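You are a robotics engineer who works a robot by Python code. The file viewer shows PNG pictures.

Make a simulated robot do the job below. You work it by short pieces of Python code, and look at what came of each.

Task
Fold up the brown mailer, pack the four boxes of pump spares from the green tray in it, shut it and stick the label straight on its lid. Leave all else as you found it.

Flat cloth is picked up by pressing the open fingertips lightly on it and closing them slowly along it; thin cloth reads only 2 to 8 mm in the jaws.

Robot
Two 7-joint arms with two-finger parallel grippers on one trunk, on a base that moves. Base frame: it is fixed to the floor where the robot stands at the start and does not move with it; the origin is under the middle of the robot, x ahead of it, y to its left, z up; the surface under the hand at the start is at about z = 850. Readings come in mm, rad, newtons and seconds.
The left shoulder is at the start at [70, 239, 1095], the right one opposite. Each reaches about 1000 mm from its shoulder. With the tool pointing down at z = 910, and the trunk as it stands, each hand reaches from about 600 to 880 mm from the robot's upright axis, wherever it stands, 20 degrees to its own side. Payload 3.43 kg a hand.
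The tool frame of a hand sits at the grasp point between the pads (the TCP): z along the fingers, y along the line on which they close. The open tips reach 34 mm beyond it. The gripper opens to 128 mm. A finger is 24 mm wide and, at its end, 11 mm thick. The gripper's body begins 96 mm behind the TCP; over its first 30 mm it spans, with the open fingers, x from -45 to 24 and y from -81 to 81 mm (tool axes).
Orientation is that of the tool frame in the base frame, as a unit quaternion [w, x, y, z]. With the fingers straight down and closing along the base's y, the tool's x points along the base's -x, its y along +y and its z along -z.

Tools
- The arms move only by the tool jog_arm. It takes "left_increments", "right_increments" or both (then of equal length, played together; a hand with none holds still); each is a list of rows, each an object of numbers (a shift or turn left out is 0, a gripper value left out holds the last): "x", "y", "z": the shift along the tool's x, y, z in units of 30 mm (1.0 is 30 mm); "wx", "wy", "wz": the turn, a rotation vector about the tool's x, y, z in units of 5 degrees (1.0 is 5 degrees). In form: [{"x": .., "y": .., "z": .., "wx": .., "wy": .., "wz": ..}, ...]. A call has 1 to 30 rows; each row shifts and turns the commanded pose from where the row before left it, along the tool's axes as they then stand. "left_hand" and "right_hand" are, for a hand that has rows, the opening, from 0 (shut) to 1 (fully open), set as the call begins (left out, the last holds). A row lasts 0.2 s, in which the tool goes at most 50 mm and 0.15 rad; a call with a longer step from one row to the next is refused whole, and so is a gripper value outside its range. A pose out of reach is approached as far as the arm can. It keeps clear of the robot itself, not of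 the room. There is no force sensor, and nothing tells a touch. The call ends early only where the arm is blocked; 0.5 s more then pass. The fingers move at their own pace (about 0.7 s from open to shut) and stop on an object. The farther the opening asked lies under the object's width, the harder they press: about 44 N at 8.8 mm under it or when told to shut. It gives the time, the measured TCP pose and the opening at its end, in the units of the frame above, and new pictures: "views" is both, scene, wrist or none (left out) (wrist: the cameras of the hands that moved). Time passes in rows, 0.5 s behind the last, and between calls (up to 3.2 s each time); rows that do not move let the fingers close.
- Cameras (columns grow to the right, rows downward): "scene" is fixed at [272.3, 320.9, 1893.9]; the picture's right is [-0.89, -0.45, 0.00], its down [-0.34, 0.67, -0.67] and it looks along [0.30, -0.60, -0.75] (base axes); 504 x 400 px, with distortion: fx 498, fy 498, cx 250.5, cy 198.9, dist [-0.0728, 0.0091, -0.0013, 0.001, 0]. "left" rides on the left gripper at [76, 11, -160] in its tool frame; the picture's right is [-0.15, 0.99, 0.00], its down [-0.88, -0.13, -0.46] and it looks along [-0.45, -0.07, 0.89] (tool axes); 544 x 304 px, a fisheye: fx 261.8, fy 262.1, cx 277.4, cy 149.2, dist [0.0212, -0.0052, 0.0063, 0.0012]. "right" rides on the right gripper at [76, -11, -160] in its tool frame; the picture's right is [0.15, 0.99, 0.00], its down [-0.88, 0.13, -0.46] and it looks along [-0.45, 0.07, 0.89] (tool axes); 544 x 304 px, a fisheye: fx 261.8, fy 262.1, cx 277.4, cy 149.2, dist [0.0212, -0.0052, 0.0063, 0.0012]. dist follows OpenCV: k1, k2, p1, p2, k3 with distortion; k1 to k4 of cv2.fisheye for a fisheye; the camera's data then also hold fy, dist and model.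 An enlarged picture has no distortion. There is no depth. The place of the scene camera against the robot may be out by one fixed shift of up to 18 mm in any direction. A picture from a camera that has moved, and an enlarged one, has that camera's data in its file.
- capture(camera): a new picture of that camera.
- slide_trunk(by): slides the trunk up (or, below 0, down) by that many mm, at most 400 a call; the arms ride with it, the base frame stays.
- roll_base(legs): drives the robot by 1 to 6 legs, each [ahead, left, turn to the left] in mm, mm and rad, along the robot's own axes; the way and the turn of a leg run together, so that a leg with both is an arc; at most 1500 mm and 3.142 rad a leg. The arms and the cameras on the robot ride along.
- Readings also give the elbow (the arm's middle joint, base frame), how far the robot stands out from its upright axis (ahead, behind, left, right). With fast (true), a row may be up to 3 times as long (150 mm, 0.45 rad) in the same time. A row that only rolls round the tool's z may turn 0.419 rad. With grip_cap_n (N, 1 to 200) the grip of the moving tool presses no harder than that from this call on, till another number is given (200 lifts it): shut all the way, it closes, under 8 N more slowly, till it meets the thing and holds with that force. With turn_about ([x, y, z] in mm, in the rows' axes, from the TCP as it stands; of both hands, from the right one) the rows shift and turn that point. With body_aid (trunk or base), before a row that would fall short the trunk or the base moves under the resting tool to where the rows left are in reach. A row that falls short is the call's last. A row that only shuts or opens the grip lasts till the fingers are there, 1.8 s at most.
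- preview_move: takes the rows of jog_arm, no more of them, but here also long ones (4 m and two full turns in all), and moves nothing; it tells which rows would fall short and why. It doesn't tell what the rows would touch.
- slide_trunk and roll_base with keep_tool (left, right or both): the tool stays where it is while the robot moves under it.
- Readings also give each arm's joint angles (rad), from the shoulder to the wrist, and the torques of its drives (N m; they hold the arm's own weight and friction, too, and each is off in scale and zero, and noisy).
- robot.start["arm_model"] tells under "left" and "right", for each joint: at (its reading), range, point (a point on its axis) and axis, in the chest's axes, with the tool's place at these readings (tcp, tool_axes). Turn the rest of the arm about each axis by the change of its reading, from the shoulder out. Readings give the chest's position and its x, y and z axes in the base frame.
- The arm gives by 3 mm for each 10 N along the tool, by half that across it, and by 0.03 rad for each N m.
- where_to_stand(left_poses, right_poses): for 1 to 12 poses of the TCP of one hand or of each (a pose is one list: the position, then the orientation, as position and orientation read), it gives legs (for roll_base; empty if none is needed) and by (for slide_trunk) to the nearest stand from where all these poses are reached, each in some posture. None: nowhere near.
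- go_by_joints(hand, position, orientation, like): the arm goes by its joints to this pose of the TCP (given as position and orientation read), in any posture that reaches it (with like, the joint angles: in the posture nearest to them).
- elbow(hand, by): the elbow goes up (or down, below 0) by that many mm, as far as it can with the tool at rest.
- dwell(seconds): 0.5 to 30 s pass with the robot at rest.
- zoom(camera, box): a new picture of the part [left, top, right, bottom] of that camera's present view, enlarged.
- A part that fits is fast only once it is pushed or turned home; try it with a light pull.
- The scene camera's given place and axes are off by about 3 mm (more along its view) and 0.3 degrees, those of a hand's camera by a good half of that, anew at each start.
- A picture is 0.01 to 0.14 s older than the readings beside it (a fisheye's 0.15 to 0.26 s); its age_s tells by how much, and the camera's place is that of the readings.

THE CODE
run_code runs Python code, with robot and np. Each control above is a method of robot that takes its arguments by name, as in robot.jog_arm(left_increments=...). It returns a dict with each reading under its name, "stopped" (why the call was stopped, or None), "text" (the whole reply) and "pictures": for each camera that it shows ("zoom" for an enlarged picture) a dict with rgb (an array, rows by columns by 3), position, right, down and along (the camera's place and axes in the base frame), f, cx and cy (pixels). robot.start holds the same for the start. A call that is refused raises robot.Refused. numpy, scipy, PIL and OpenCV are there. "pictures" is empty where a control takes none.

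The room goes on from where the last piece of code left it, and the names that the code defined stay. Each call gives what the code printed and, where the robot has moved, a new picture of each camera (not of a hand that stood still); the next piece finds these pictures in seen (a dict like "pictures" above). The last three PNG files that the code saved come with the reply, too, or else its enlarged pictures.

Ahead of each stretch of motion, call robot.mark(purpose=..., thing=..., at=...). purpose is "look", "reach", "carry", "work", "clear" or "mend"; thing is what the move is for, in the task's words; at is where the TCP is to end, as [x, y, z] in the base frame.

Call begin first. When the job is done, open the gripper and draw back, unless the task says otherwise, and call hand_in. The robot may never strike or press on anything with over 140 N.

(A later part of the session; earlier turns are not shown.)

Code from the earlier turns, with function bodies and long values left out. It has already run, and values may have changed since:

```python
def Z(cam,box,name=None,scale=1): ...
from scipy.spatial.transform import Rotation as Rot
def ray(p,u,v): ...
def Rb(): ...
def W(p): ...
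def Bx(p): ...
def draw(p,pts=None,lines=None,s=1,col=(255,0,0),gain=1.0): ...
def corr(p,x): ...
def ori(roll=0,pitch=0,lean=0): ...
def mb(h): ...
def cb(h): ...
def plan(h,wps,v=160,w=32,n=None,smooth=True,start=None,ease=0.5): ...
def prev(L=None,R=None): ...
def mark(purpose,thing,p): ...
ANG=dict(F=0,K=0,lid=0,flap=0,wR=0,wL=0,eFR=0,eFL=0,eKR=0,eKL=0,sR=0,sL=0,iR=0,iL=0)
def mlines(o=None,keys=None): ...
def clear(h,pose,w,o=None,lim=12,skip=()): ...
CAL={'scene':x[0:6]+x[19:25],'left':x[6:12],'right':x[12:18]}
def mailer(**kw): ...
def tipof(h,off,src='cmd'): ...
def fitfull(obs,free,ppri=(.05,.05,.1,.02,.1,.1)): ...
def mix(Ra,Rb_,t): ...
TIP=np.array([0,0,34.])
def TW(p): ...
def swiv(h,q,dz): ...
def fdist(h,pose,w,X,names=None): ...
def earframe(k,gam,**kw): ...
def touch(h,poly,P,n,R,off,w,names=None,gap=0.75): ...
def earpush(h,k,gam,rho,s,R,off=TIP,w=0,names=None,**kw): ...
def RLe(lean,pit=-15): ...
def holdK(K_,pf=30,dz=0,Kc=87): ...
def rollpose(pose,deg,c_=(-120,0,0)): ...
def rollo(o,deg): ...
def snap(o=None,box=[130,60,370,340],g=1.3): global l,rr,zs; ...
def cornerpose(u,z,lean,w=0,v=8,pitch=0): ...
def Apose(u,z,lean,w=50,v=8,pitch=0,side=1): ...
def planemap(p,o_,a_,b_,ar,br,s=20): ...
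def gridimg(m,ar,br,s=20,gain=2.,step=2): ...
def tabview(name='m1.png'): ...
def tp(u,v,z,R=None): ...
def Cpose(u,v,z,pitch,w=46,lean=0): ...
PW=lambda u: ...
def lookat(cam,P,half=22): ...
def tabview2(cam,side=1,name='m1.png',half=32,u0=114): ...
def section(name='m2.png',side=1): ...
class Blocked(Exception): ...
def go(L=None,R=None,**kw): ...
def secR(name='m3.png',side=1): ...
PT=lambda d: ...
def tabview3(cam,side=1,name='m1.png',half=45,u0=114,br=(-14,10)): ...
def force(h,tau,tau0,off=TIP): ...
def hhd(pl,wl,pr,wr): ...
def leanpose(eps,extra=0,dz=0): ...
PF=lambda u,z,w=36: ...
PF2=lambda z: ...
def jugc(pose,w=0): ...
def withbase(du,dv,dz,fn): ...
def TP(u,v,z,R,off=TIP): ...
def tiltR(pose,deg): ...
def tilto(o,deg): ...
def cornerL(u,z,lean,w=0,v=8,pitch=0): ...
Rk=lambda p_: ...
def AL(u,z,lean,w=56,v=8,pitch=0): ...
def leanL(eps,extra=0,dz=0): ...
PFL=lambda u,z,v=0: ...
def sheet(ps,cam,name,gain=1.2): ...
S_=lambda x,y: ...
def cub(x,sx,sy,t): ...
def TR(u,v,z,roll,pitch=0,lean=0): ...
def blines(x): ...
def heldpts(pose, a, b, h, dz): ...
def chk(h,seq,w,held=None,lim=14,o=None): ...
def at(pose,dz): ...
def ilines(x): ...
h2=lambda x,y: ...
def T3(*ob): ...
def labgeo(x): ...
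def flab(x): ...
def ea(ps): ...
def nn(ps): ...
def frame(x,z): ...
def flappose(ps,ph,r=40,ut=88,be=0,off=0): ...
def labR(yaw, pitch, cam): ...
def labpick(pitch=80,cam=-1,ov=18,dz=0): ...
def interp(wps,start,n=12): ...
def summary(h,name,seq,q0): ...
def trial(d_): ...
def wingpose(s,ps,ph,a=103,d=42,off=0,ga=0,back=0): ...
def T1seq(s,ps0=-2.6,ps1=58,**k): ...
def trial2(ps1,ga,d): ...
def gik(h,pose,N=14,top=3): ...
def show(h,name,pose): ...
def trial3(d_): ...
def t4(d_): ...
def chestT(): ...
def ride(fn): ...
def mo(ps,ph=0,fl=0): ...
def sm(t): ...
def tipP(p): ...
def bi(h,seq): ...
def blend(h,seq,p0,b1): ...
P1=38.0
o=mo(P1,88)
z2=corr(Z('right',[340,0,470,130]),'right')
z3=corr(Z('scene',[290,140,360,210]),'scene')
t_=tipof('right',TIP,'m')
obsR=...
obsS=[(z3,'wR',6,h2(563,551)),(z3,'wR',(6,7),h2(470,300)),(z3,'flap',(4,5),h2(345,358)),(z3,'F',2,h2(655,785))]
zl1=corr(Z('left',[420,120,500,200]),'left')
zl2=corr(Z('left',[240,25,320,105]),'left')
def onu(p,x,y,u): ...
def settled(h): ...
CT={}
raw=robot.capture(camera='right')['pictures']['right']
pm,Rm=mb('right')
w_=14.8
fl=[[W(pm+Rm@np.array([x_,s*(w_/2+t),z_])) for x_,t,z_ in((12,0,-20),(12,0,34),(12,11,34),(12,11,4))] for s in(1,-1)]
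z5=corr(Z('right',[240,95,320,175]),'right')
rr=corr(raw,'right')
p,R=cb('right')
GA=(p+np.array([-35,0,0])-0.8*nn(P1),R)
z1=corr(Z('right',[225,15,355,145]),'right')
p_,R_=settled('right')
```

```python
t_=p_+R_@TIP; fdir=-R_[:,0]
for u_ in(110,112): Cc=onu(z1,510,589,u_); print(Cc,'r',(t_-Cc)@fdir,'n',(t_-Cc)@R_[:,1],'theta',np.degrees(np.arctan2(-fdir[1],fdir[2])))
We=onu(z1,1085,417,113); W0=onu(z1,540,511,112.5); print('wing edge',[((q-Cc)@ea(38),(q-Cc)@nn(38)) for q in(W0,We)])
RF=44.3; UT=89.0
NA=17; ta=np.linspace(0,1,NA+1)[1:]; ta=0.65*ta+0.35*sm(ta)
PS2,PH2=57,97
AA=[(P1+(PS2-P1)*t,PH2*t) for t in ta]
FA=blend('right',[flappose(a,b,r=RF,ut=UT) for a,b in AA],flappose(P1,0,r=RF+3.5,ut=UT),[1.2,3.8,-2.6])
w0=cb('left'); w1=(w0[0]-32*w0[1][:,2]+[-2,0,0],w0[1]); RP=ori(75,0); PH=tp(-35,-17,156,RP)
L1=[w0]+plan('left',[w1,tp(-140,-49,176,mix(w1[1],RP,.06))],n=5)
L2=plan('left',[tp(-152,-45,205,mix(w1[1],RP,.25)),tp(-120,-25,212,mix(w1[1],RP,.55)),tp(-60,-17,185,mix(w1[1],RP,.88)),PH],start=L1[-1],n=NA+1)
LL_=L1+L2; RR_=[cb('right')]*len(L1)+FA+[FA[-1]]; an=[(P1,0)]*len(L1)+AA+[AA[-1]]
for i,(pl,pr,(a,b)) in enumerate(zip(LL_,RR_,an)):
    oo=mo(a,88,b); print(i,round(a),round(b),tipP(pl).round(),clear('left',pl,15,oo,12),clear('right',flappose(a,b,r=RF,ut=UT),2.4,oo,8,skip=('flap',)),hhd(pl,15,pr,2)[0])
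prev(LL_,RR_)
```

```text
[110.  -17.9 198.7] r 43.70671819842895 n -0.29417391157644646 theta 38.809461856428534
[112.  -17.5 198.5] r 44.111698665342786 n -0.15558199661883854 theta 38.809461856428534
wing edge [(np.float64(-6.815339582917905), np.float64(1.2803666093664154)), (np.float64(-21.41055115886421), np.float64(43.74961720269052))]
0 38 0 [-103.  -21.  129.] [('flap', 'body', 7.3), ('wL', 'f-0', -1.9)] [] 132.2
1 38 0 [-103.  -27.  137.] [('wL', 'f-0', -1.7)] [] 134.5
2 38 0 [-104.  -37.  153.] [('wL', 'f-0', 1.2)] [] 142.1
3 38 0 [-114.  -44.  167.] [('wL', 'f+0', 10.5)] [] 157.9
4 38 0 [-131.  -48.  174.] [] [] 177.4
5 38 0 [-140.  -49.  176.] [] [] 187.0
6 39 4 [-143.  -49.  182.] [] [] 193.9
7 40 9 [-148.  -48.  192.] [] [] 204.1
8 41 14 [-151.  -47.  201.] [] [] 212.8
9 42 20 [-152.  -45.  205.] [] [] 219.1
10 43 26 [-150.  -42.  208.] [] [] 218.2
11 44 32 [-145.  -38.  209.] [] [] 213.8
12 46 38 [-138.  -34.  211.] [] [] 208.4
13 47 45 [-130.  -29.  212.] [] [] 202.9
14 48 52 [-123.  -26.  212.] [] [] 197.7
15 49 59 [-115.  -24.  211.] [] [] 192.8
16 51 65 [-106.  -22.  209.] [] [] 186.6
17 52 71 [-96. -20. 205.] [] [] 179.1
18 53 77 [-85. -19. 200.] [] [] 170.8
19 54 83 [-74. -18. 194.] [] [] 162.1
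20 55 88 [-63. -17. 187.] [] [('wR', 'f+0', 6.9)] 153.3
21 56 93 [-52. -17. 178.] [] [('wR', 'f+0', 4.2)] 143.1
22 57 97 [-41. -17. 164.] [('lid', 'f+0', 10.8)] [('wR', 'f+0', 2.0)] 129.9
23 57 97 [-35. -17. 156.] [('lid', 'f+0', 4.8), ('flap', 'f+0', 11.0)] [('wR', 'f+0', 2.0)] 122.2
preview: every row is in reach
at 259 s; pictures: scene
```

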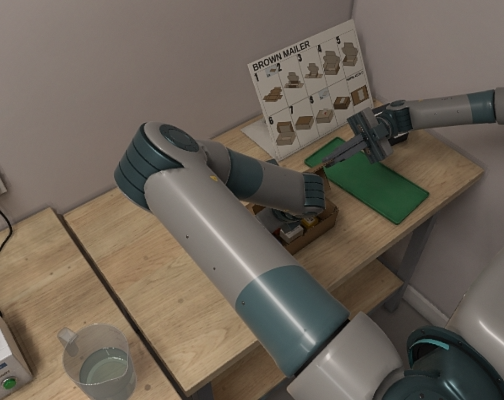

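```python
PH=tp(-35,-13,161,RP)
L2=plan('left',[tp(-152,-45,205,mix(w1[1],RP,.25)),tp(-120,-25,212,mix(w1[1],RP,.55)),tp(-60,-15,188,mix(w1[1],RP,.88)),PH],start=L1[-1],n=NA+1)
LL_=L1+L2
mark('work','tuck flap of the mailer',FA[-1][0])
r=go(LL_,RR_,lw=15)
o=mo(PS2,88,PH2); print(tipof('right',TIP,'m')-tipP(flappose(PS2,PH2,r=RF,ut=UT)))
snap(o,box=[190,120,380,310])
```

```text
L tcp [-37.3 -16.7 194.8] meas-cmd [-2.3 -3.7 -0.2] [-0.3  0.3  0.8] w 14.9 elb [-326. -146.  561.] q [ 1.7  0.  -2.   1.4 -1.3  1.2 -0.6]
R tcp [123.7 -68.5 117.2] meas-cmd [-0.5 -3.6  1. ] [0.3 0.1 0.1] w 1.5 elb [ 428. -362.  276.] q [ 0.7  0.8 -1.2  1.2 -0.3  1.3 -1.6]
t 265.5 chest [-107.4 -636.3  501.4]
[ 0.7  0.1 -1.6]
at 266 s; pictures: scene, right, left, m1.png, m2.png, m3.png
```

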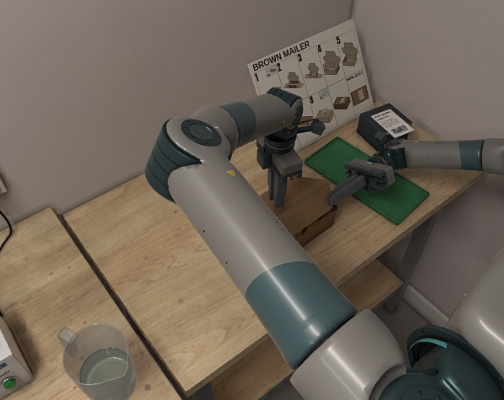

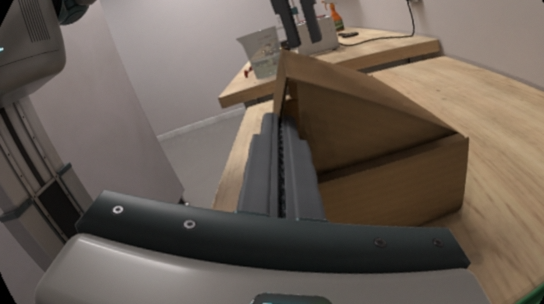

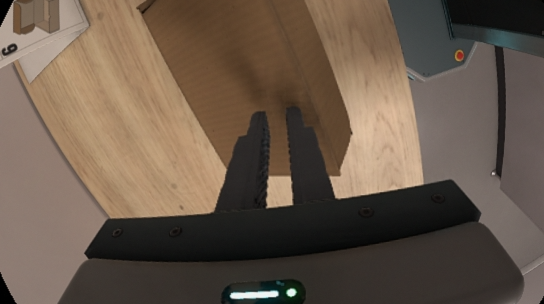

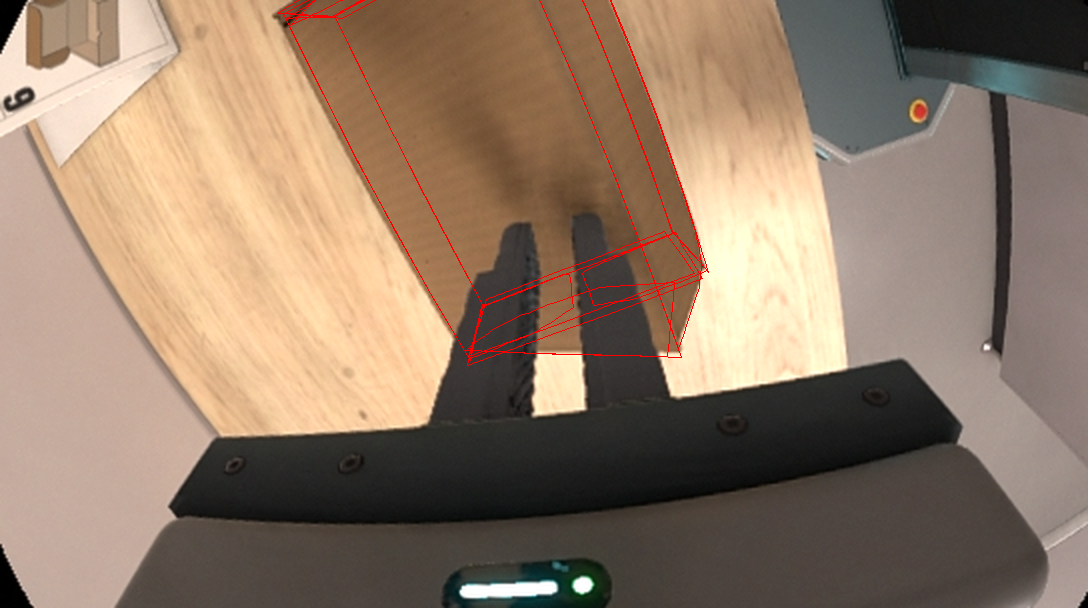

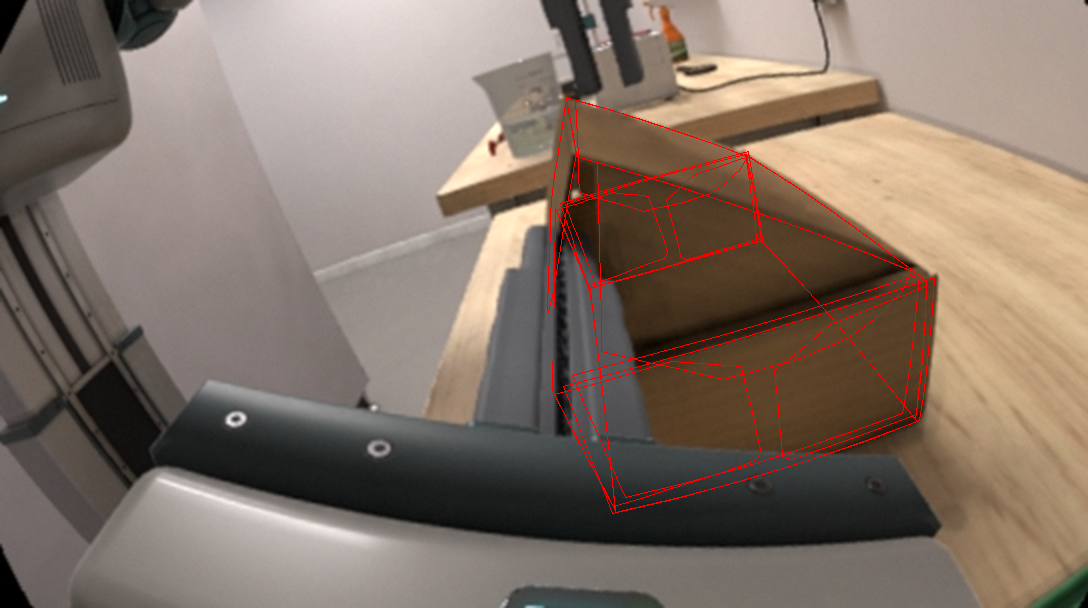

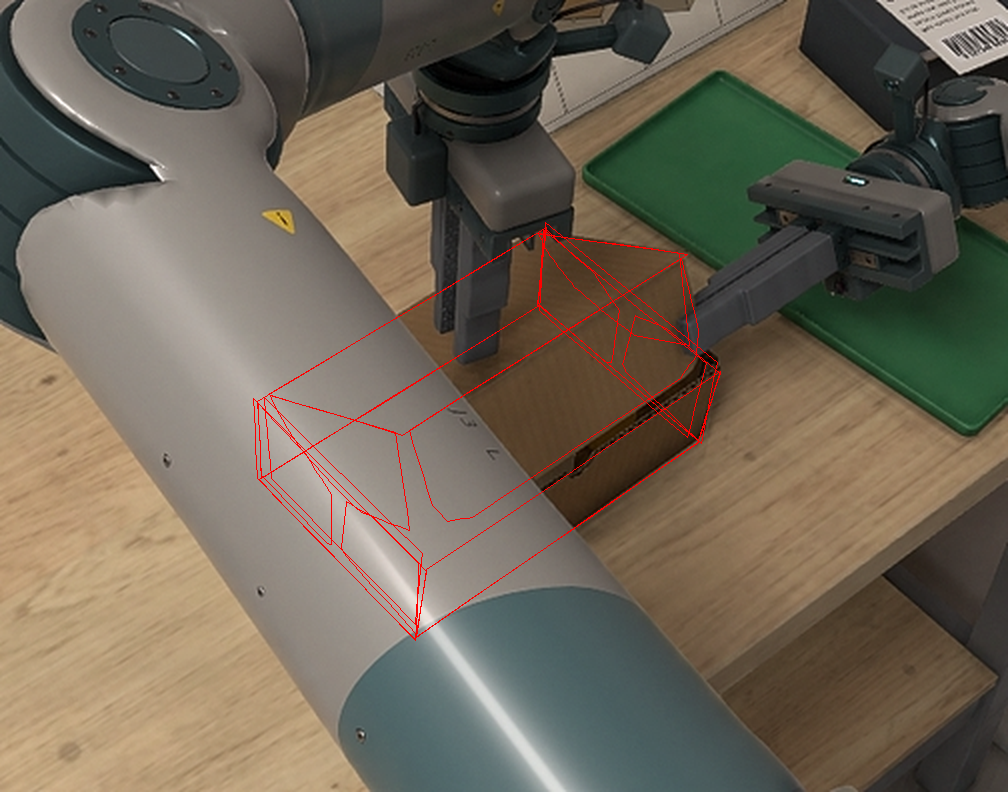

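```python
ANG.update(lid=PS2-0.7,flap=PH2,wR=88,wL=88)
z1=corr(Z('right',[255,40,345,130]),'right'); z2=corr(Z('left',[310,85,390,185]),'left'); z3=corr(Z('scene',[285,190,345,250]),'scene')
draw(z1,lines=mlines(o,['lid','flap','wR','F']),s=2,gain=2.2).save('m1.png'); draw(z2,lines=mlines(o,['lid','flap','F']),s=2,gain=1.7).save('m2.png'); draw(z3,lines=mlines(o,['flap','F']),s=2,gain=1.8).save('m3.png')
print(Bx(z1['position']),Bx(z2['position']), o['flap'][4], o['F'][2])
```

```text
[279.6 -44.6 193.2] [ 33.9 -46.1 353.5] [ 82.7 -80.4  94.2] [117.8 -83.1  77.2]
at 266 s; pictures: m1.png, m2.png, m3.png
```

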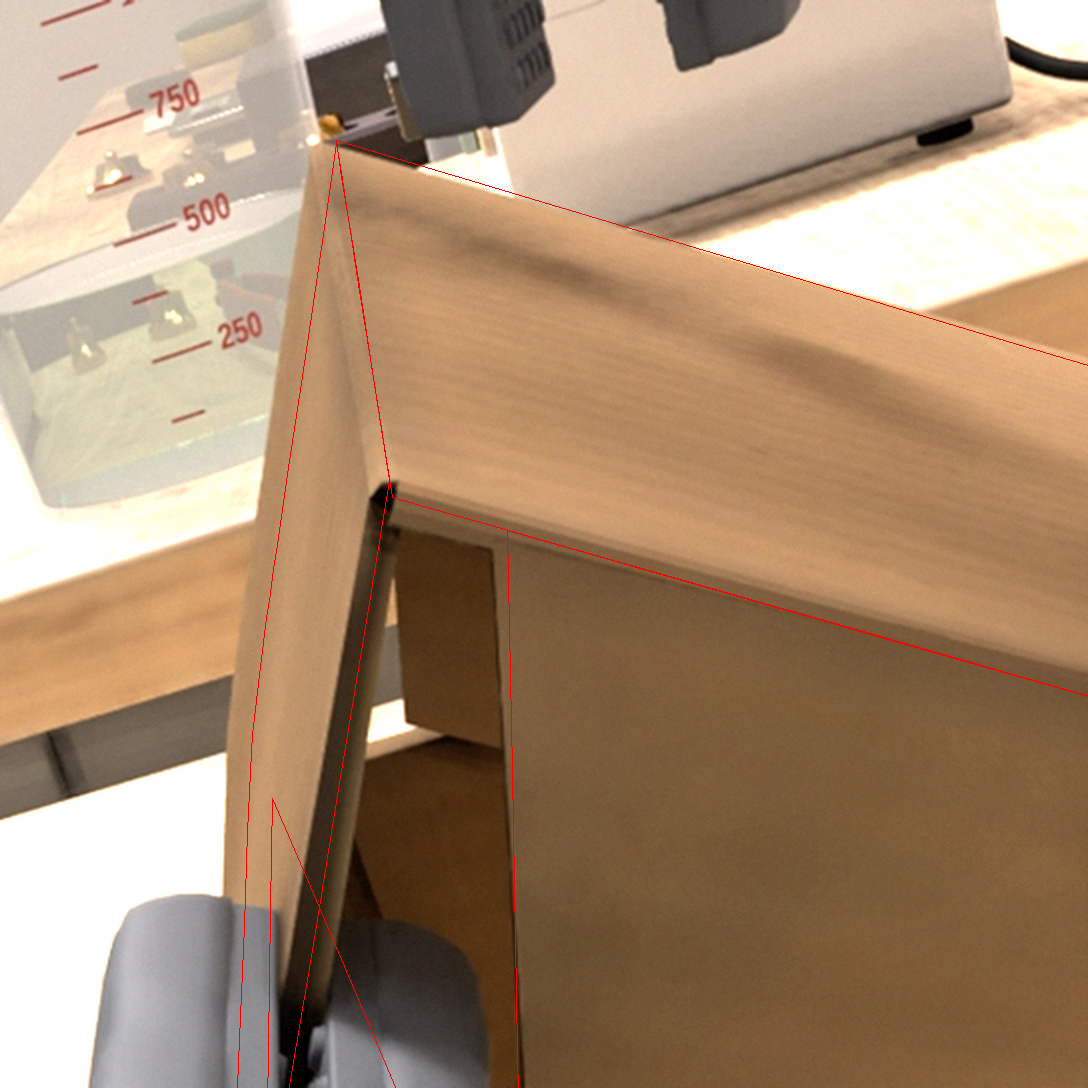

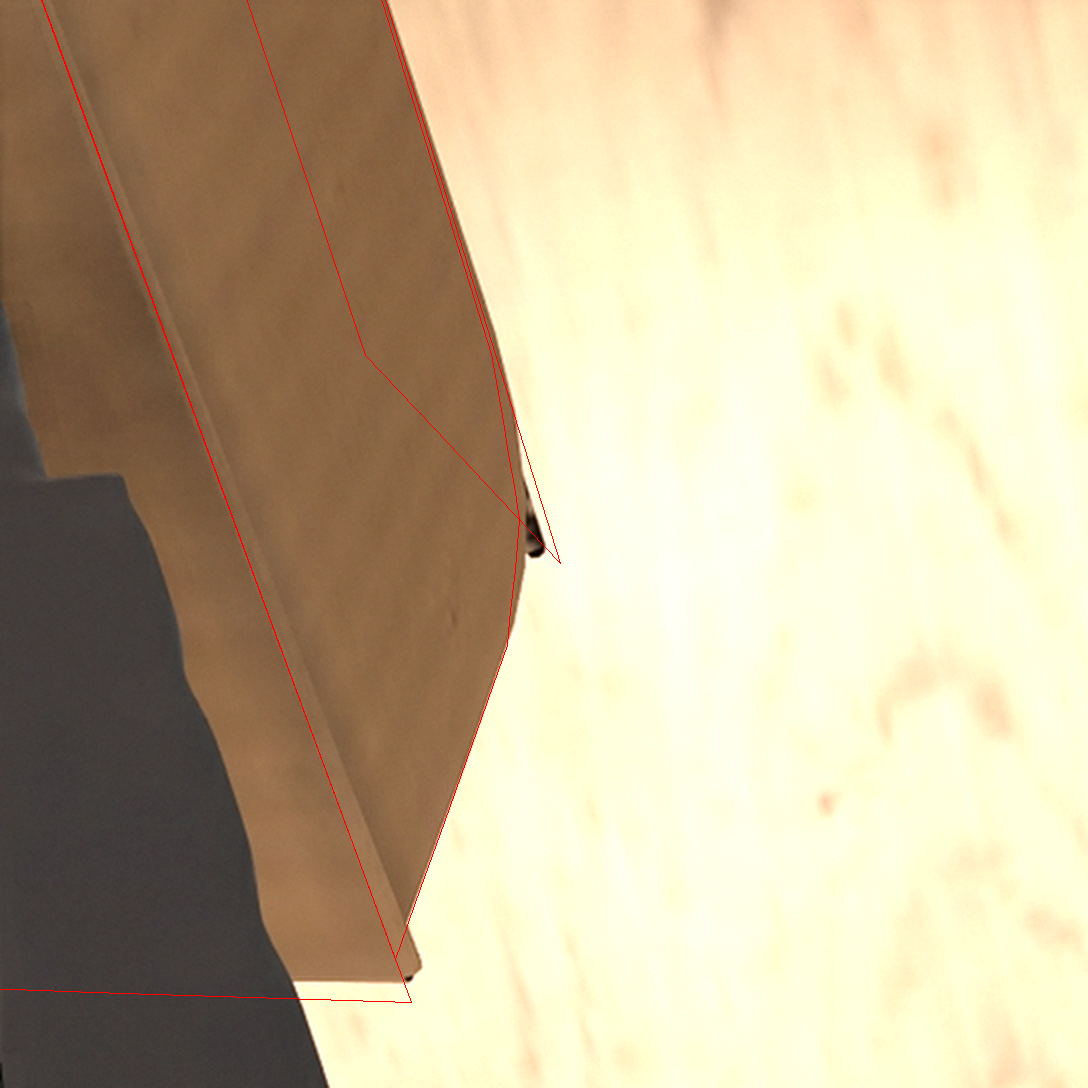

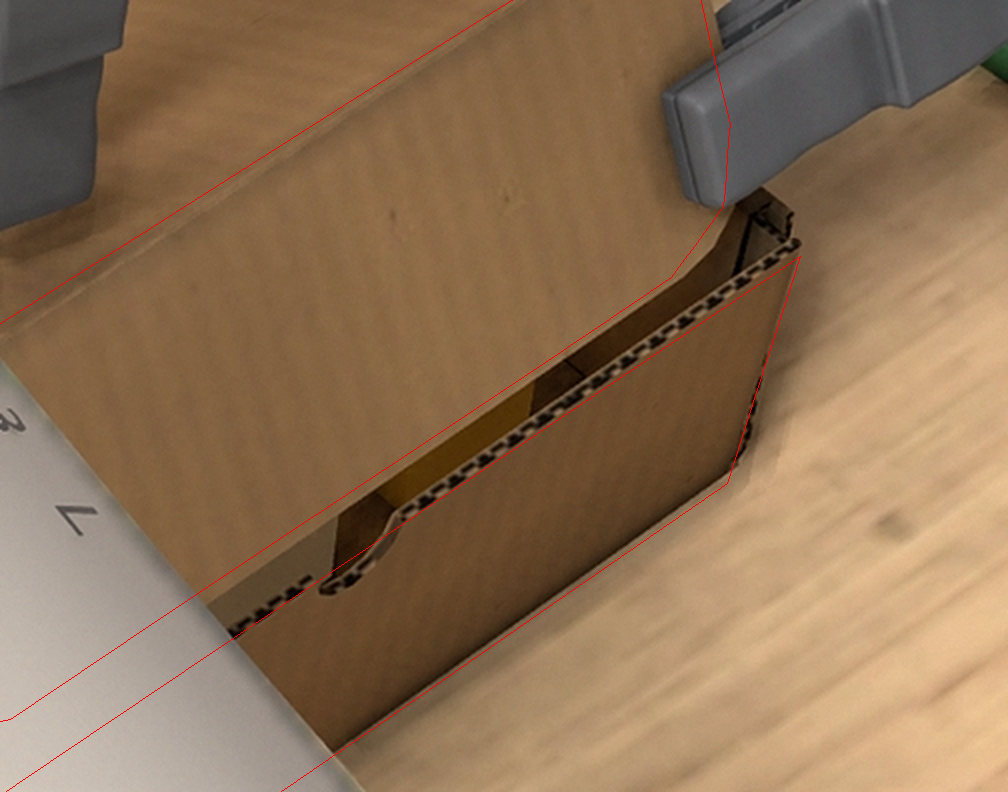

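```python
z4=corr(Z('right',[410,110,500,230]),'right'); z5=corr(Z('right',[265,110,345,190]),'right'); z6=corr(Z('left',[120,0,180,50]),'left')
draw(z4,lines=mlines(o,['K','sR','lid']),s=2,gain=2.2).save('m1.png'); draw(z5,lines=mlines(o,['wR','sR']),s=2,gain=2.6).save('m2.png'); draw(z6,lines=mlines(o,['K','sR','lid']),s=2,gain=1.8).save('m3.png')
```

```text
at 266 s; pictures: m1.png, m2.png, m3.png
```

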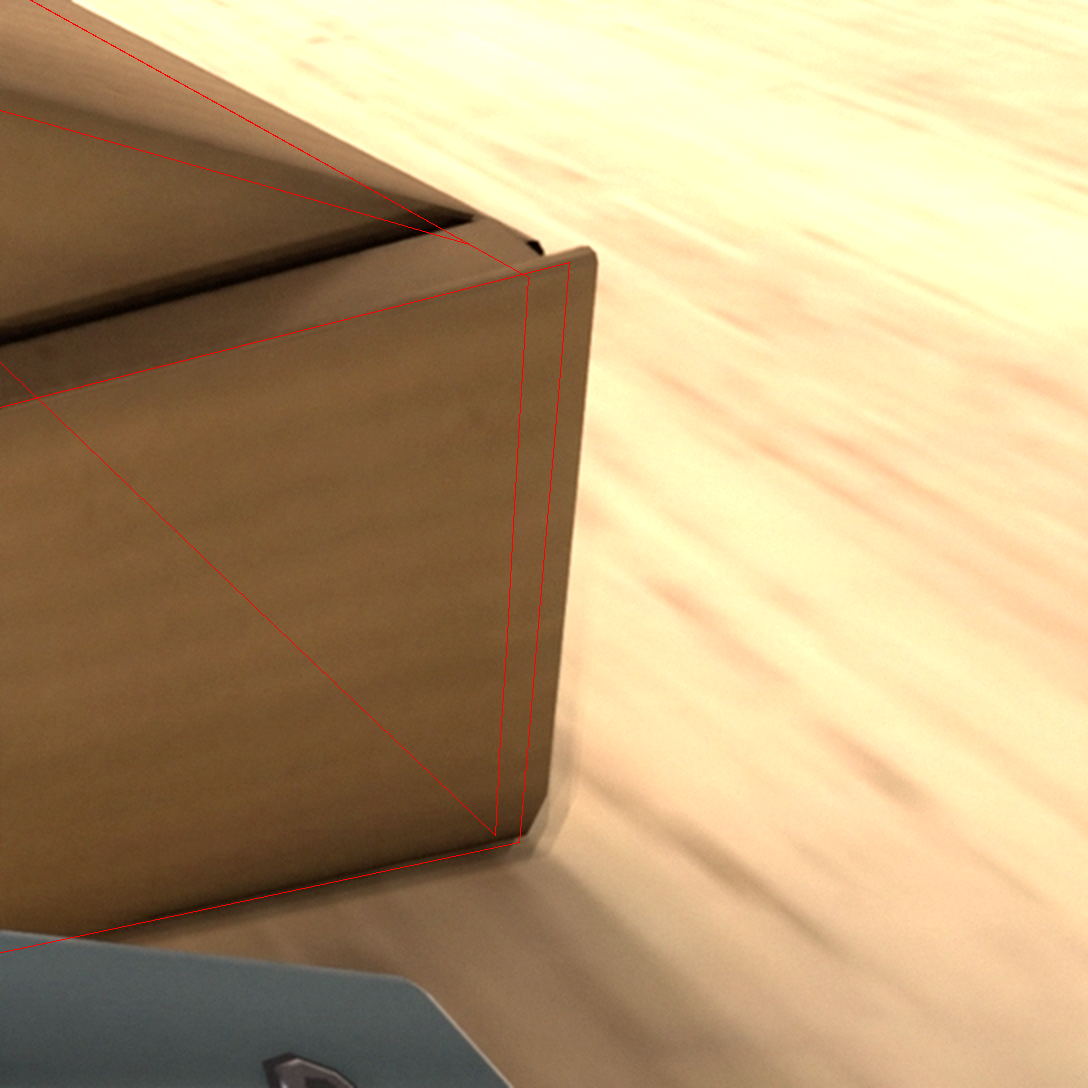

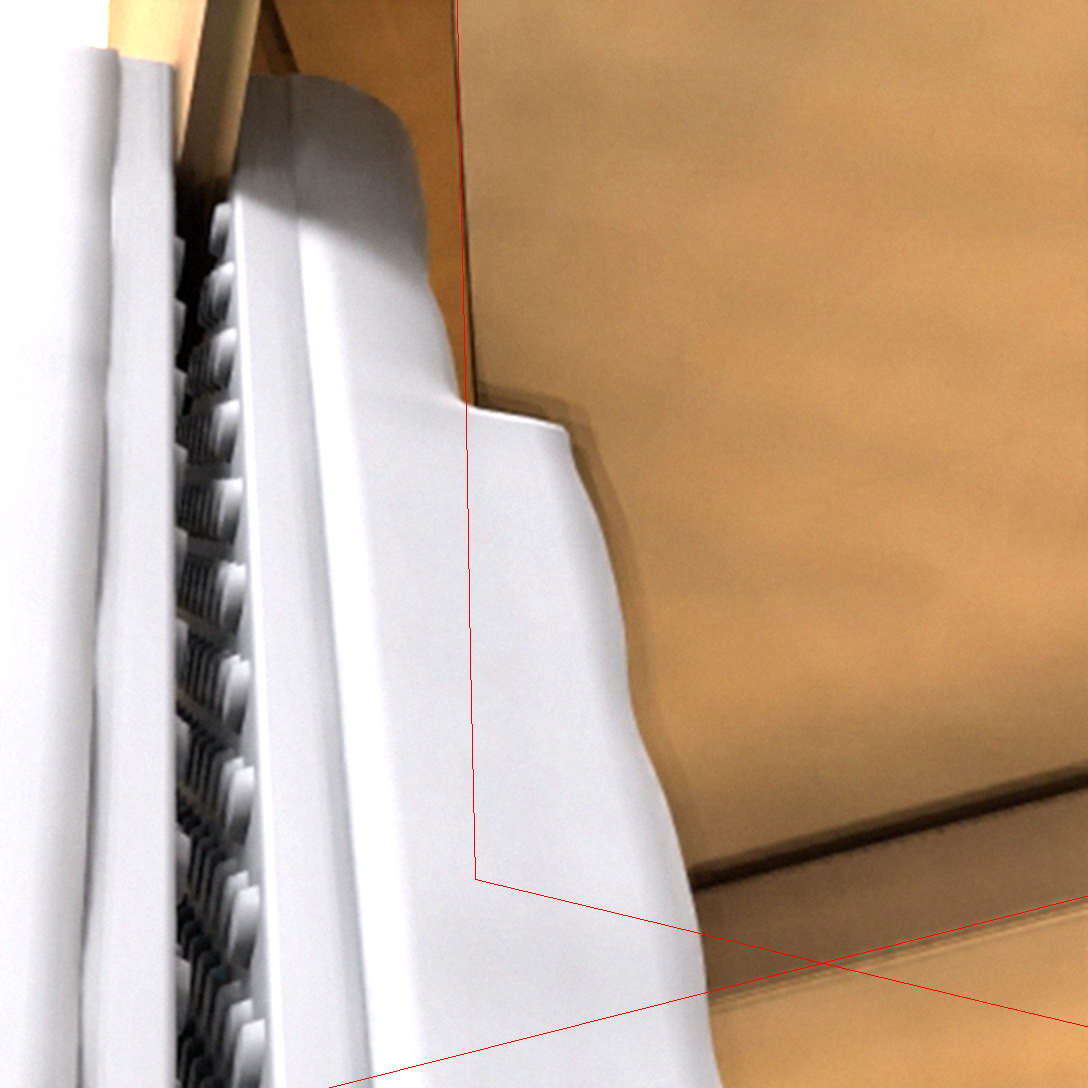

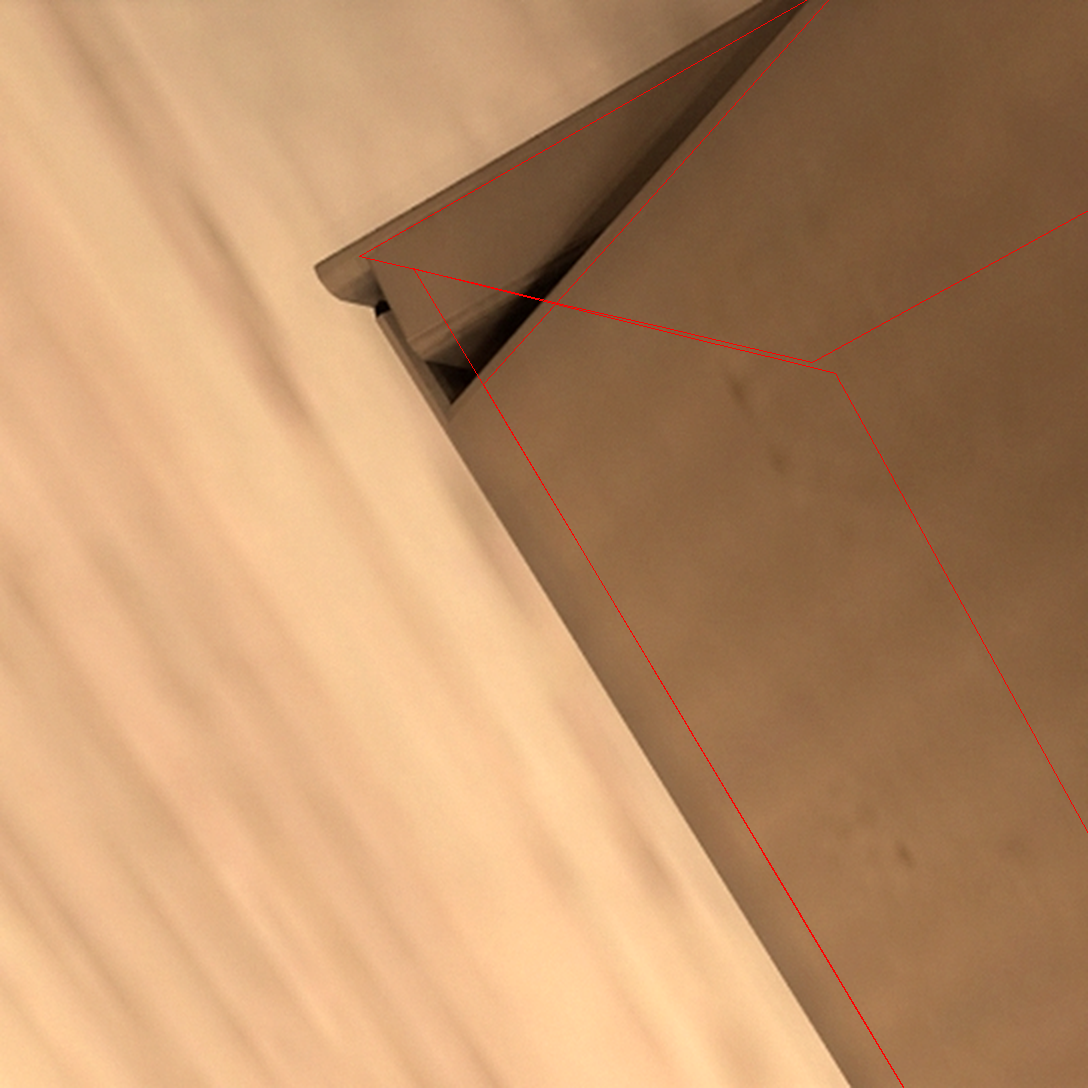

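```python
obs=[(z1,'lid',2,h2(386,497)),(z1,'lid',3,h2(321,148)),(z1,'wR',7,h2(494,540)),(z2,'F',3,h2(535,549)),(z2,'lid',3,h2(411,968)),(z3,'F',2,h2(795,243)),(z3,'F',(2,3),h2(235,631)),(z3,'F',(0,1),h2(335,745)),(z3,'F',(0,1),h2(725,469)),
(z3,'flap',(4,5),h2(210,598)),(z3,'flap',(4,5),h2(660,288)),(z2,'flap',(4,5),h2(385,10)),(z4,'sR',2,h2(588,254)),(z4,'K',2,h2(535,249)),(z6,'sR',2,h2(320,272)),(z6,'K',2,h2(384,310))]
x,g=fitfull(obs,['F','K','lid','flap'],ppri=(.02,.02,.05,.5,.5,.5))
H_=(g['lid'][0]+g['lid'][1])/2; T_=(g['flap'][4]+g['flap'][5])/2; F_=(g['F'][2]+g['F'][3])/2; C_=(g['lid'][2]+g['lid'][3])/2
print('hinge',H_,'crease',C_,'tip',T_,'F',F_,'tip radius',np.linalg.norm(T_-H_),'wall',np.linalg.norm(F_-H_))
p_,R_=settled('right'); print(p_+R_@TIP,np.degrees(np.arctan2(R_[1,0],-R_[2,0])),R_[:,2])
```

```text
{'F': 86.2, 'K': 91.0, 'lid': 56.0, 'flap': 96.5, 'du': -0.2, 'dv': 2.2, 'yaw': 0.6, 'tilt': -1.0, 'roll': 0.3, 'dz': 1.1} res [ 0.8  0.5  0.5  1.3  1.3 -0.3  0.8  0.4  1.6  1.4 -1.   0.4 -0.3 -0.  -0.  -0.5 -0.4  0.6  0.1 -1.9  1.1  1.   1.1  0.4  0.5 -2.7]
hinge [-0.6 75.9 78.9] crease [  0.4 -49.9 157.6] tip [  1.  -80.8  93. ] F [  1.1 -80.5  75.8] tip radius 157.3397727595676 wall 156.4810051057612
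[ 88.3 -69.3 118.9] 153.95481409853187 [-1. -0.  0.]
at 266 s; pictures: none, as the robot has not moved
```

```python
def relA(a0,b0,steps):
    off=cb('right')[0]-flappose(a0,b0,r=RF,ut=UT)[0]; return [(flappose(a,b,r=RF,ut=UT)[0]+off,flappose(a,b,r=RF,ut=UT)[1]) for a,b in steps]
PS3,PH3=61.0,101.5
S=relA(PS2,PH2,[(PS2+(PS3-PS2)*t,PH2+(PH3-PH2)*t) for t in(.3,.7,1)])
mark('work','tuck flap of the mailer',S[-1][0])
r=go(None,S)
ANG.update(lid=PS3-0.7,flap=PH3); o=mailer()
z1=corr(Z('right',[255,60,355,160]),'right'); z2=corr(Z('left',[305,75,385,175]),'left'); z3=corr(Z('scene',[285,190,345,250]),'scene')
draw(z1,lines=mlines(o,['lid','wR']),s=2,gain=2.2).save('m1.png'); draw(z2,s=2,gain=1.9).save('m2.png'); draw(z3,lines=mlines(o,['flap','F']),s=2,gain=1.8).save('m3.png')
p_,R_=settled('right'); print(p_+R_@TIP,tipP(flappose(PS3,PH3,r=RF,ut=UT)),np.degrees(np.arctan2(R_[1,0],-R_[2,0])))
```

```text
L tcp [-37.4 -16.4 194.6] meas-cmd [-2.4 -3.4 -0.4] [-0.3  0.3  0.8] w 14.9 elb [-328. -144.  558.] q [ 1.7  0.  -2.   1.4 -1.3  1.2 -0.6]
R tcp [124.1 -67.3 106.3] meas-cmd [-0.1 -3.1  1.4] [0.1 0.2 0.5] w 1.5 elb [ 421. -359.  269.] q [ 0.7  0.8 -1.1  1.2 -0.3  1.3 -1.7]
t 266.5 chest [-107.4 -636.2  501.4]
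[ 88.8 -68.1 105.3] [ 89.  -68.  107.5] 162.3474475905592
at 267 s; pictures: scene, right, m1.png, m2.png, m3.png
```

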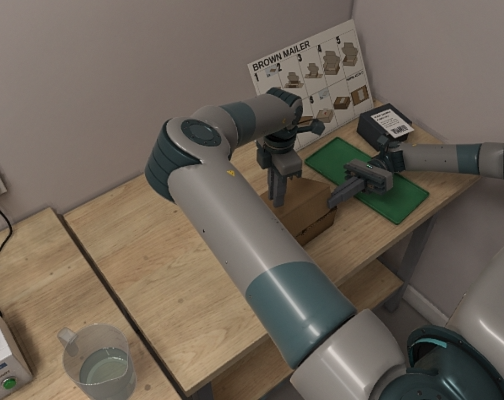

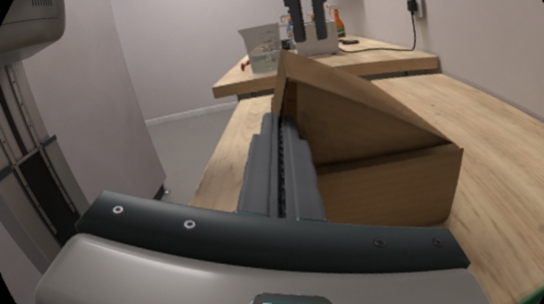

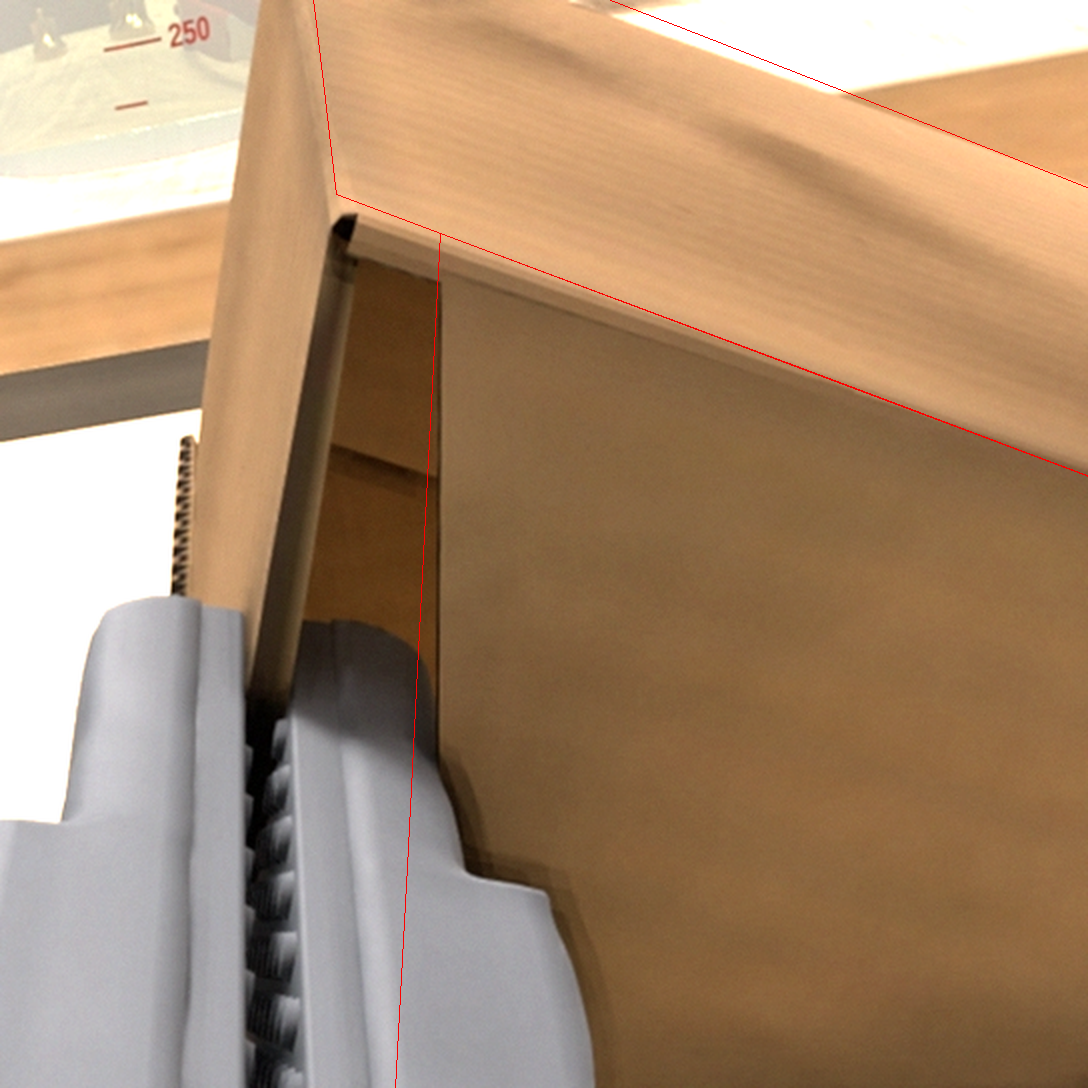

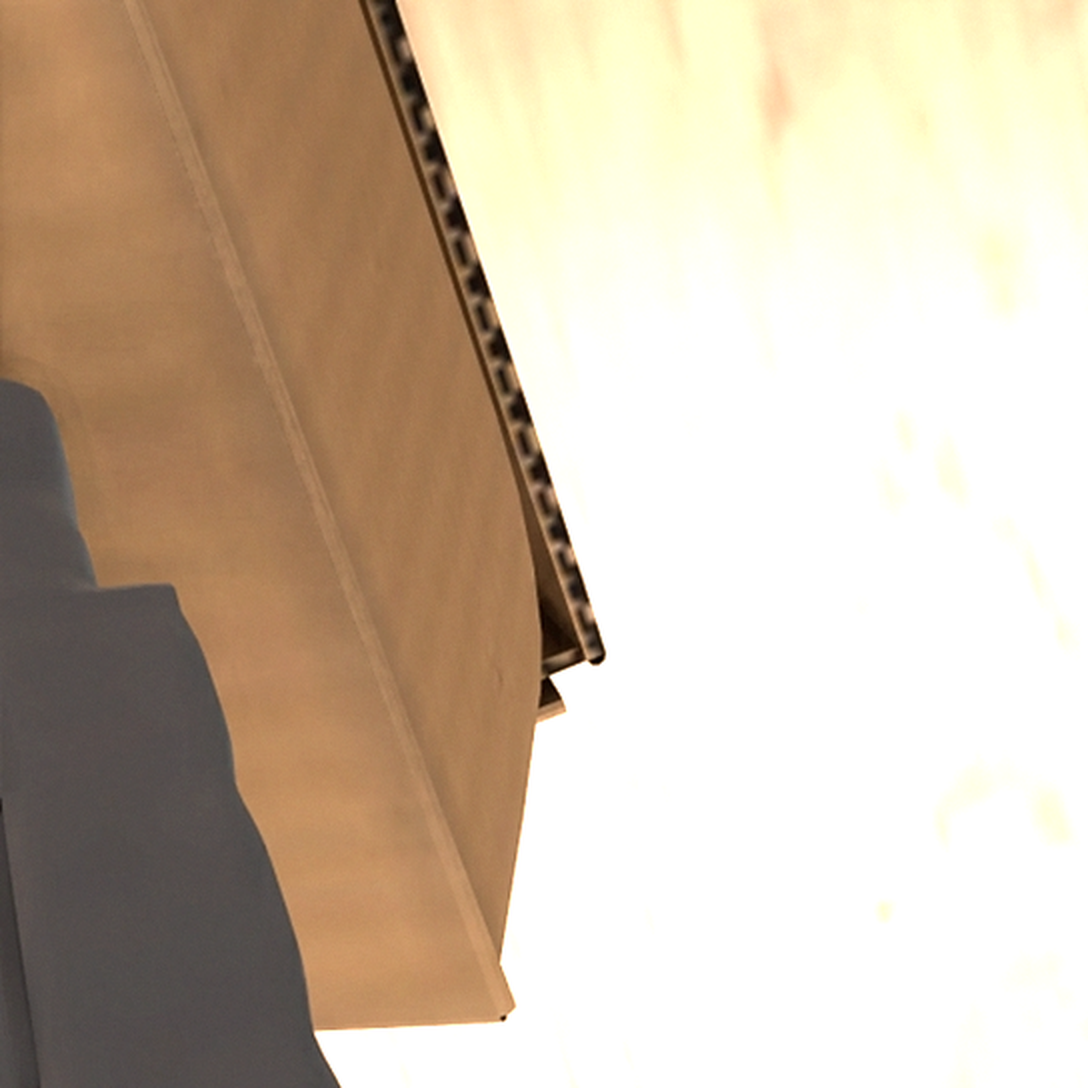

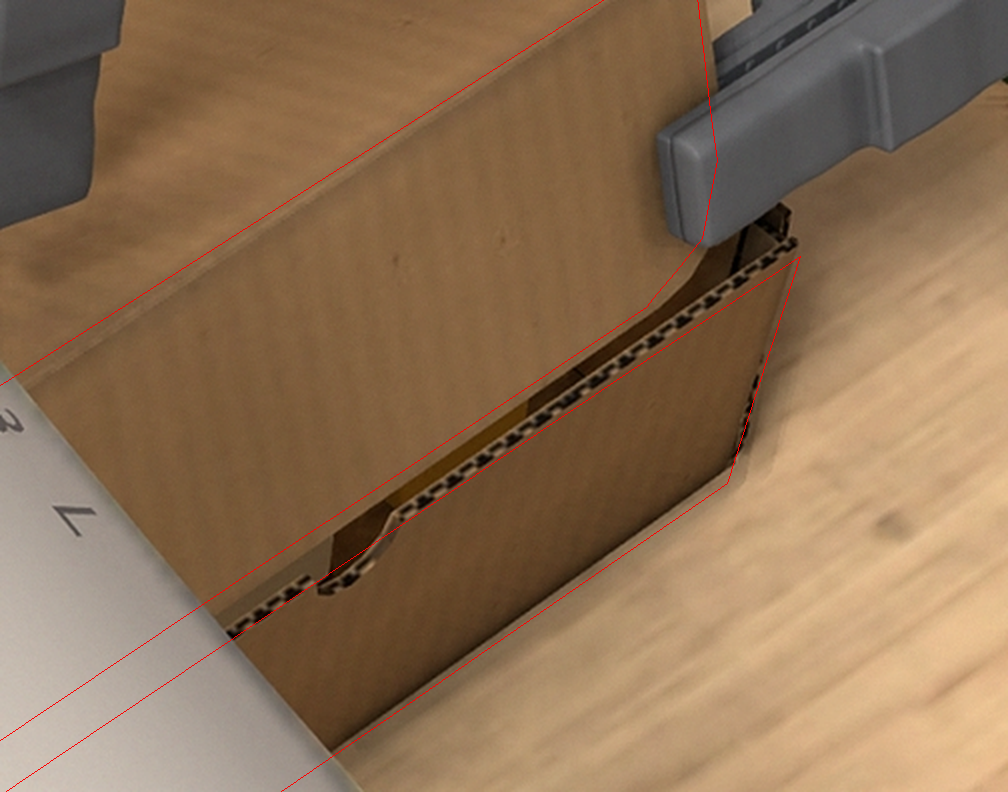

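```python
PS4,PH4=64.3,100.8
S=relA(PS3,PH3,[(62.2,101.6),(63.4,101.4),(PS4,PH4),(PS4,PH4)])
print([(s[0]-cb('right')[0]).round(1) for s in S])
PH=tp(-30,-14,135,RP)
mark('work','tuck flap of the mailer',S[-1][0])
r=go(plan('left',[PH],n=4),S)
ANG.update(lid=PS4-0.7,flap=PH4); o=mailer()
z1=corr(Z('right',[225,20,385,180]),'right'); z2=corr(Z('left',[305,75,405,195]),'left'); z3=corr(Z('scene',[275,185,345,255]),'scene')
draw(z1,s=2,gain=2.2).save('m1.png'); draw(z2,s=2,gain=1.9).save('m2.png'); draw(z3,lines=mlines(o,['flap','F']),s=2,gain=1.8).save('m3.png')
p_,R_=settled('right'); print(p_+R_@TIP,tipP(flappose(PS4,PH4,r=RF,ut=UT)),np.degrees(np.arctan2(R_[1,0],-R_[2,0])),tipof('left',TIP,'m'))
```

```text
[array([ 0. , -0.5, -3. ]), array([ 0. , -1.2, -6. ]), array([ 0. , -2. , -8.2]), array([ 0. , -2. , -8.2])]
L tcp [-32.9 -17.3 169.2] meas-cmd [-2.9 -3.3  0.2] [-0.3  0.3  0.8] w 14.9 elb [-316. -144.  542.] q [ 1.7  0.  -2.   1.3 -1.3  1.1 -0.6]
R tcp [123.3 -68.5  97.4] meas-cmd [-0.9 -2.3  0.7] [-0.   0.3  0.1] w 1.5 elb [ 418. -363.  261.] q [ 0.7  0.8 -1.1  1.1 -0.3  1.3 -1.8]
t 268.5 chest [-107.8 -636.2  501.4]
[ 87.5 -70.2  98.8] [ 89.  -70.   99.3] 164.95641911753532 [-33.1 -17.5 135.2]
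at 269 s; pictures: scene, right, left, m1.png, m2.png, m3.png
```

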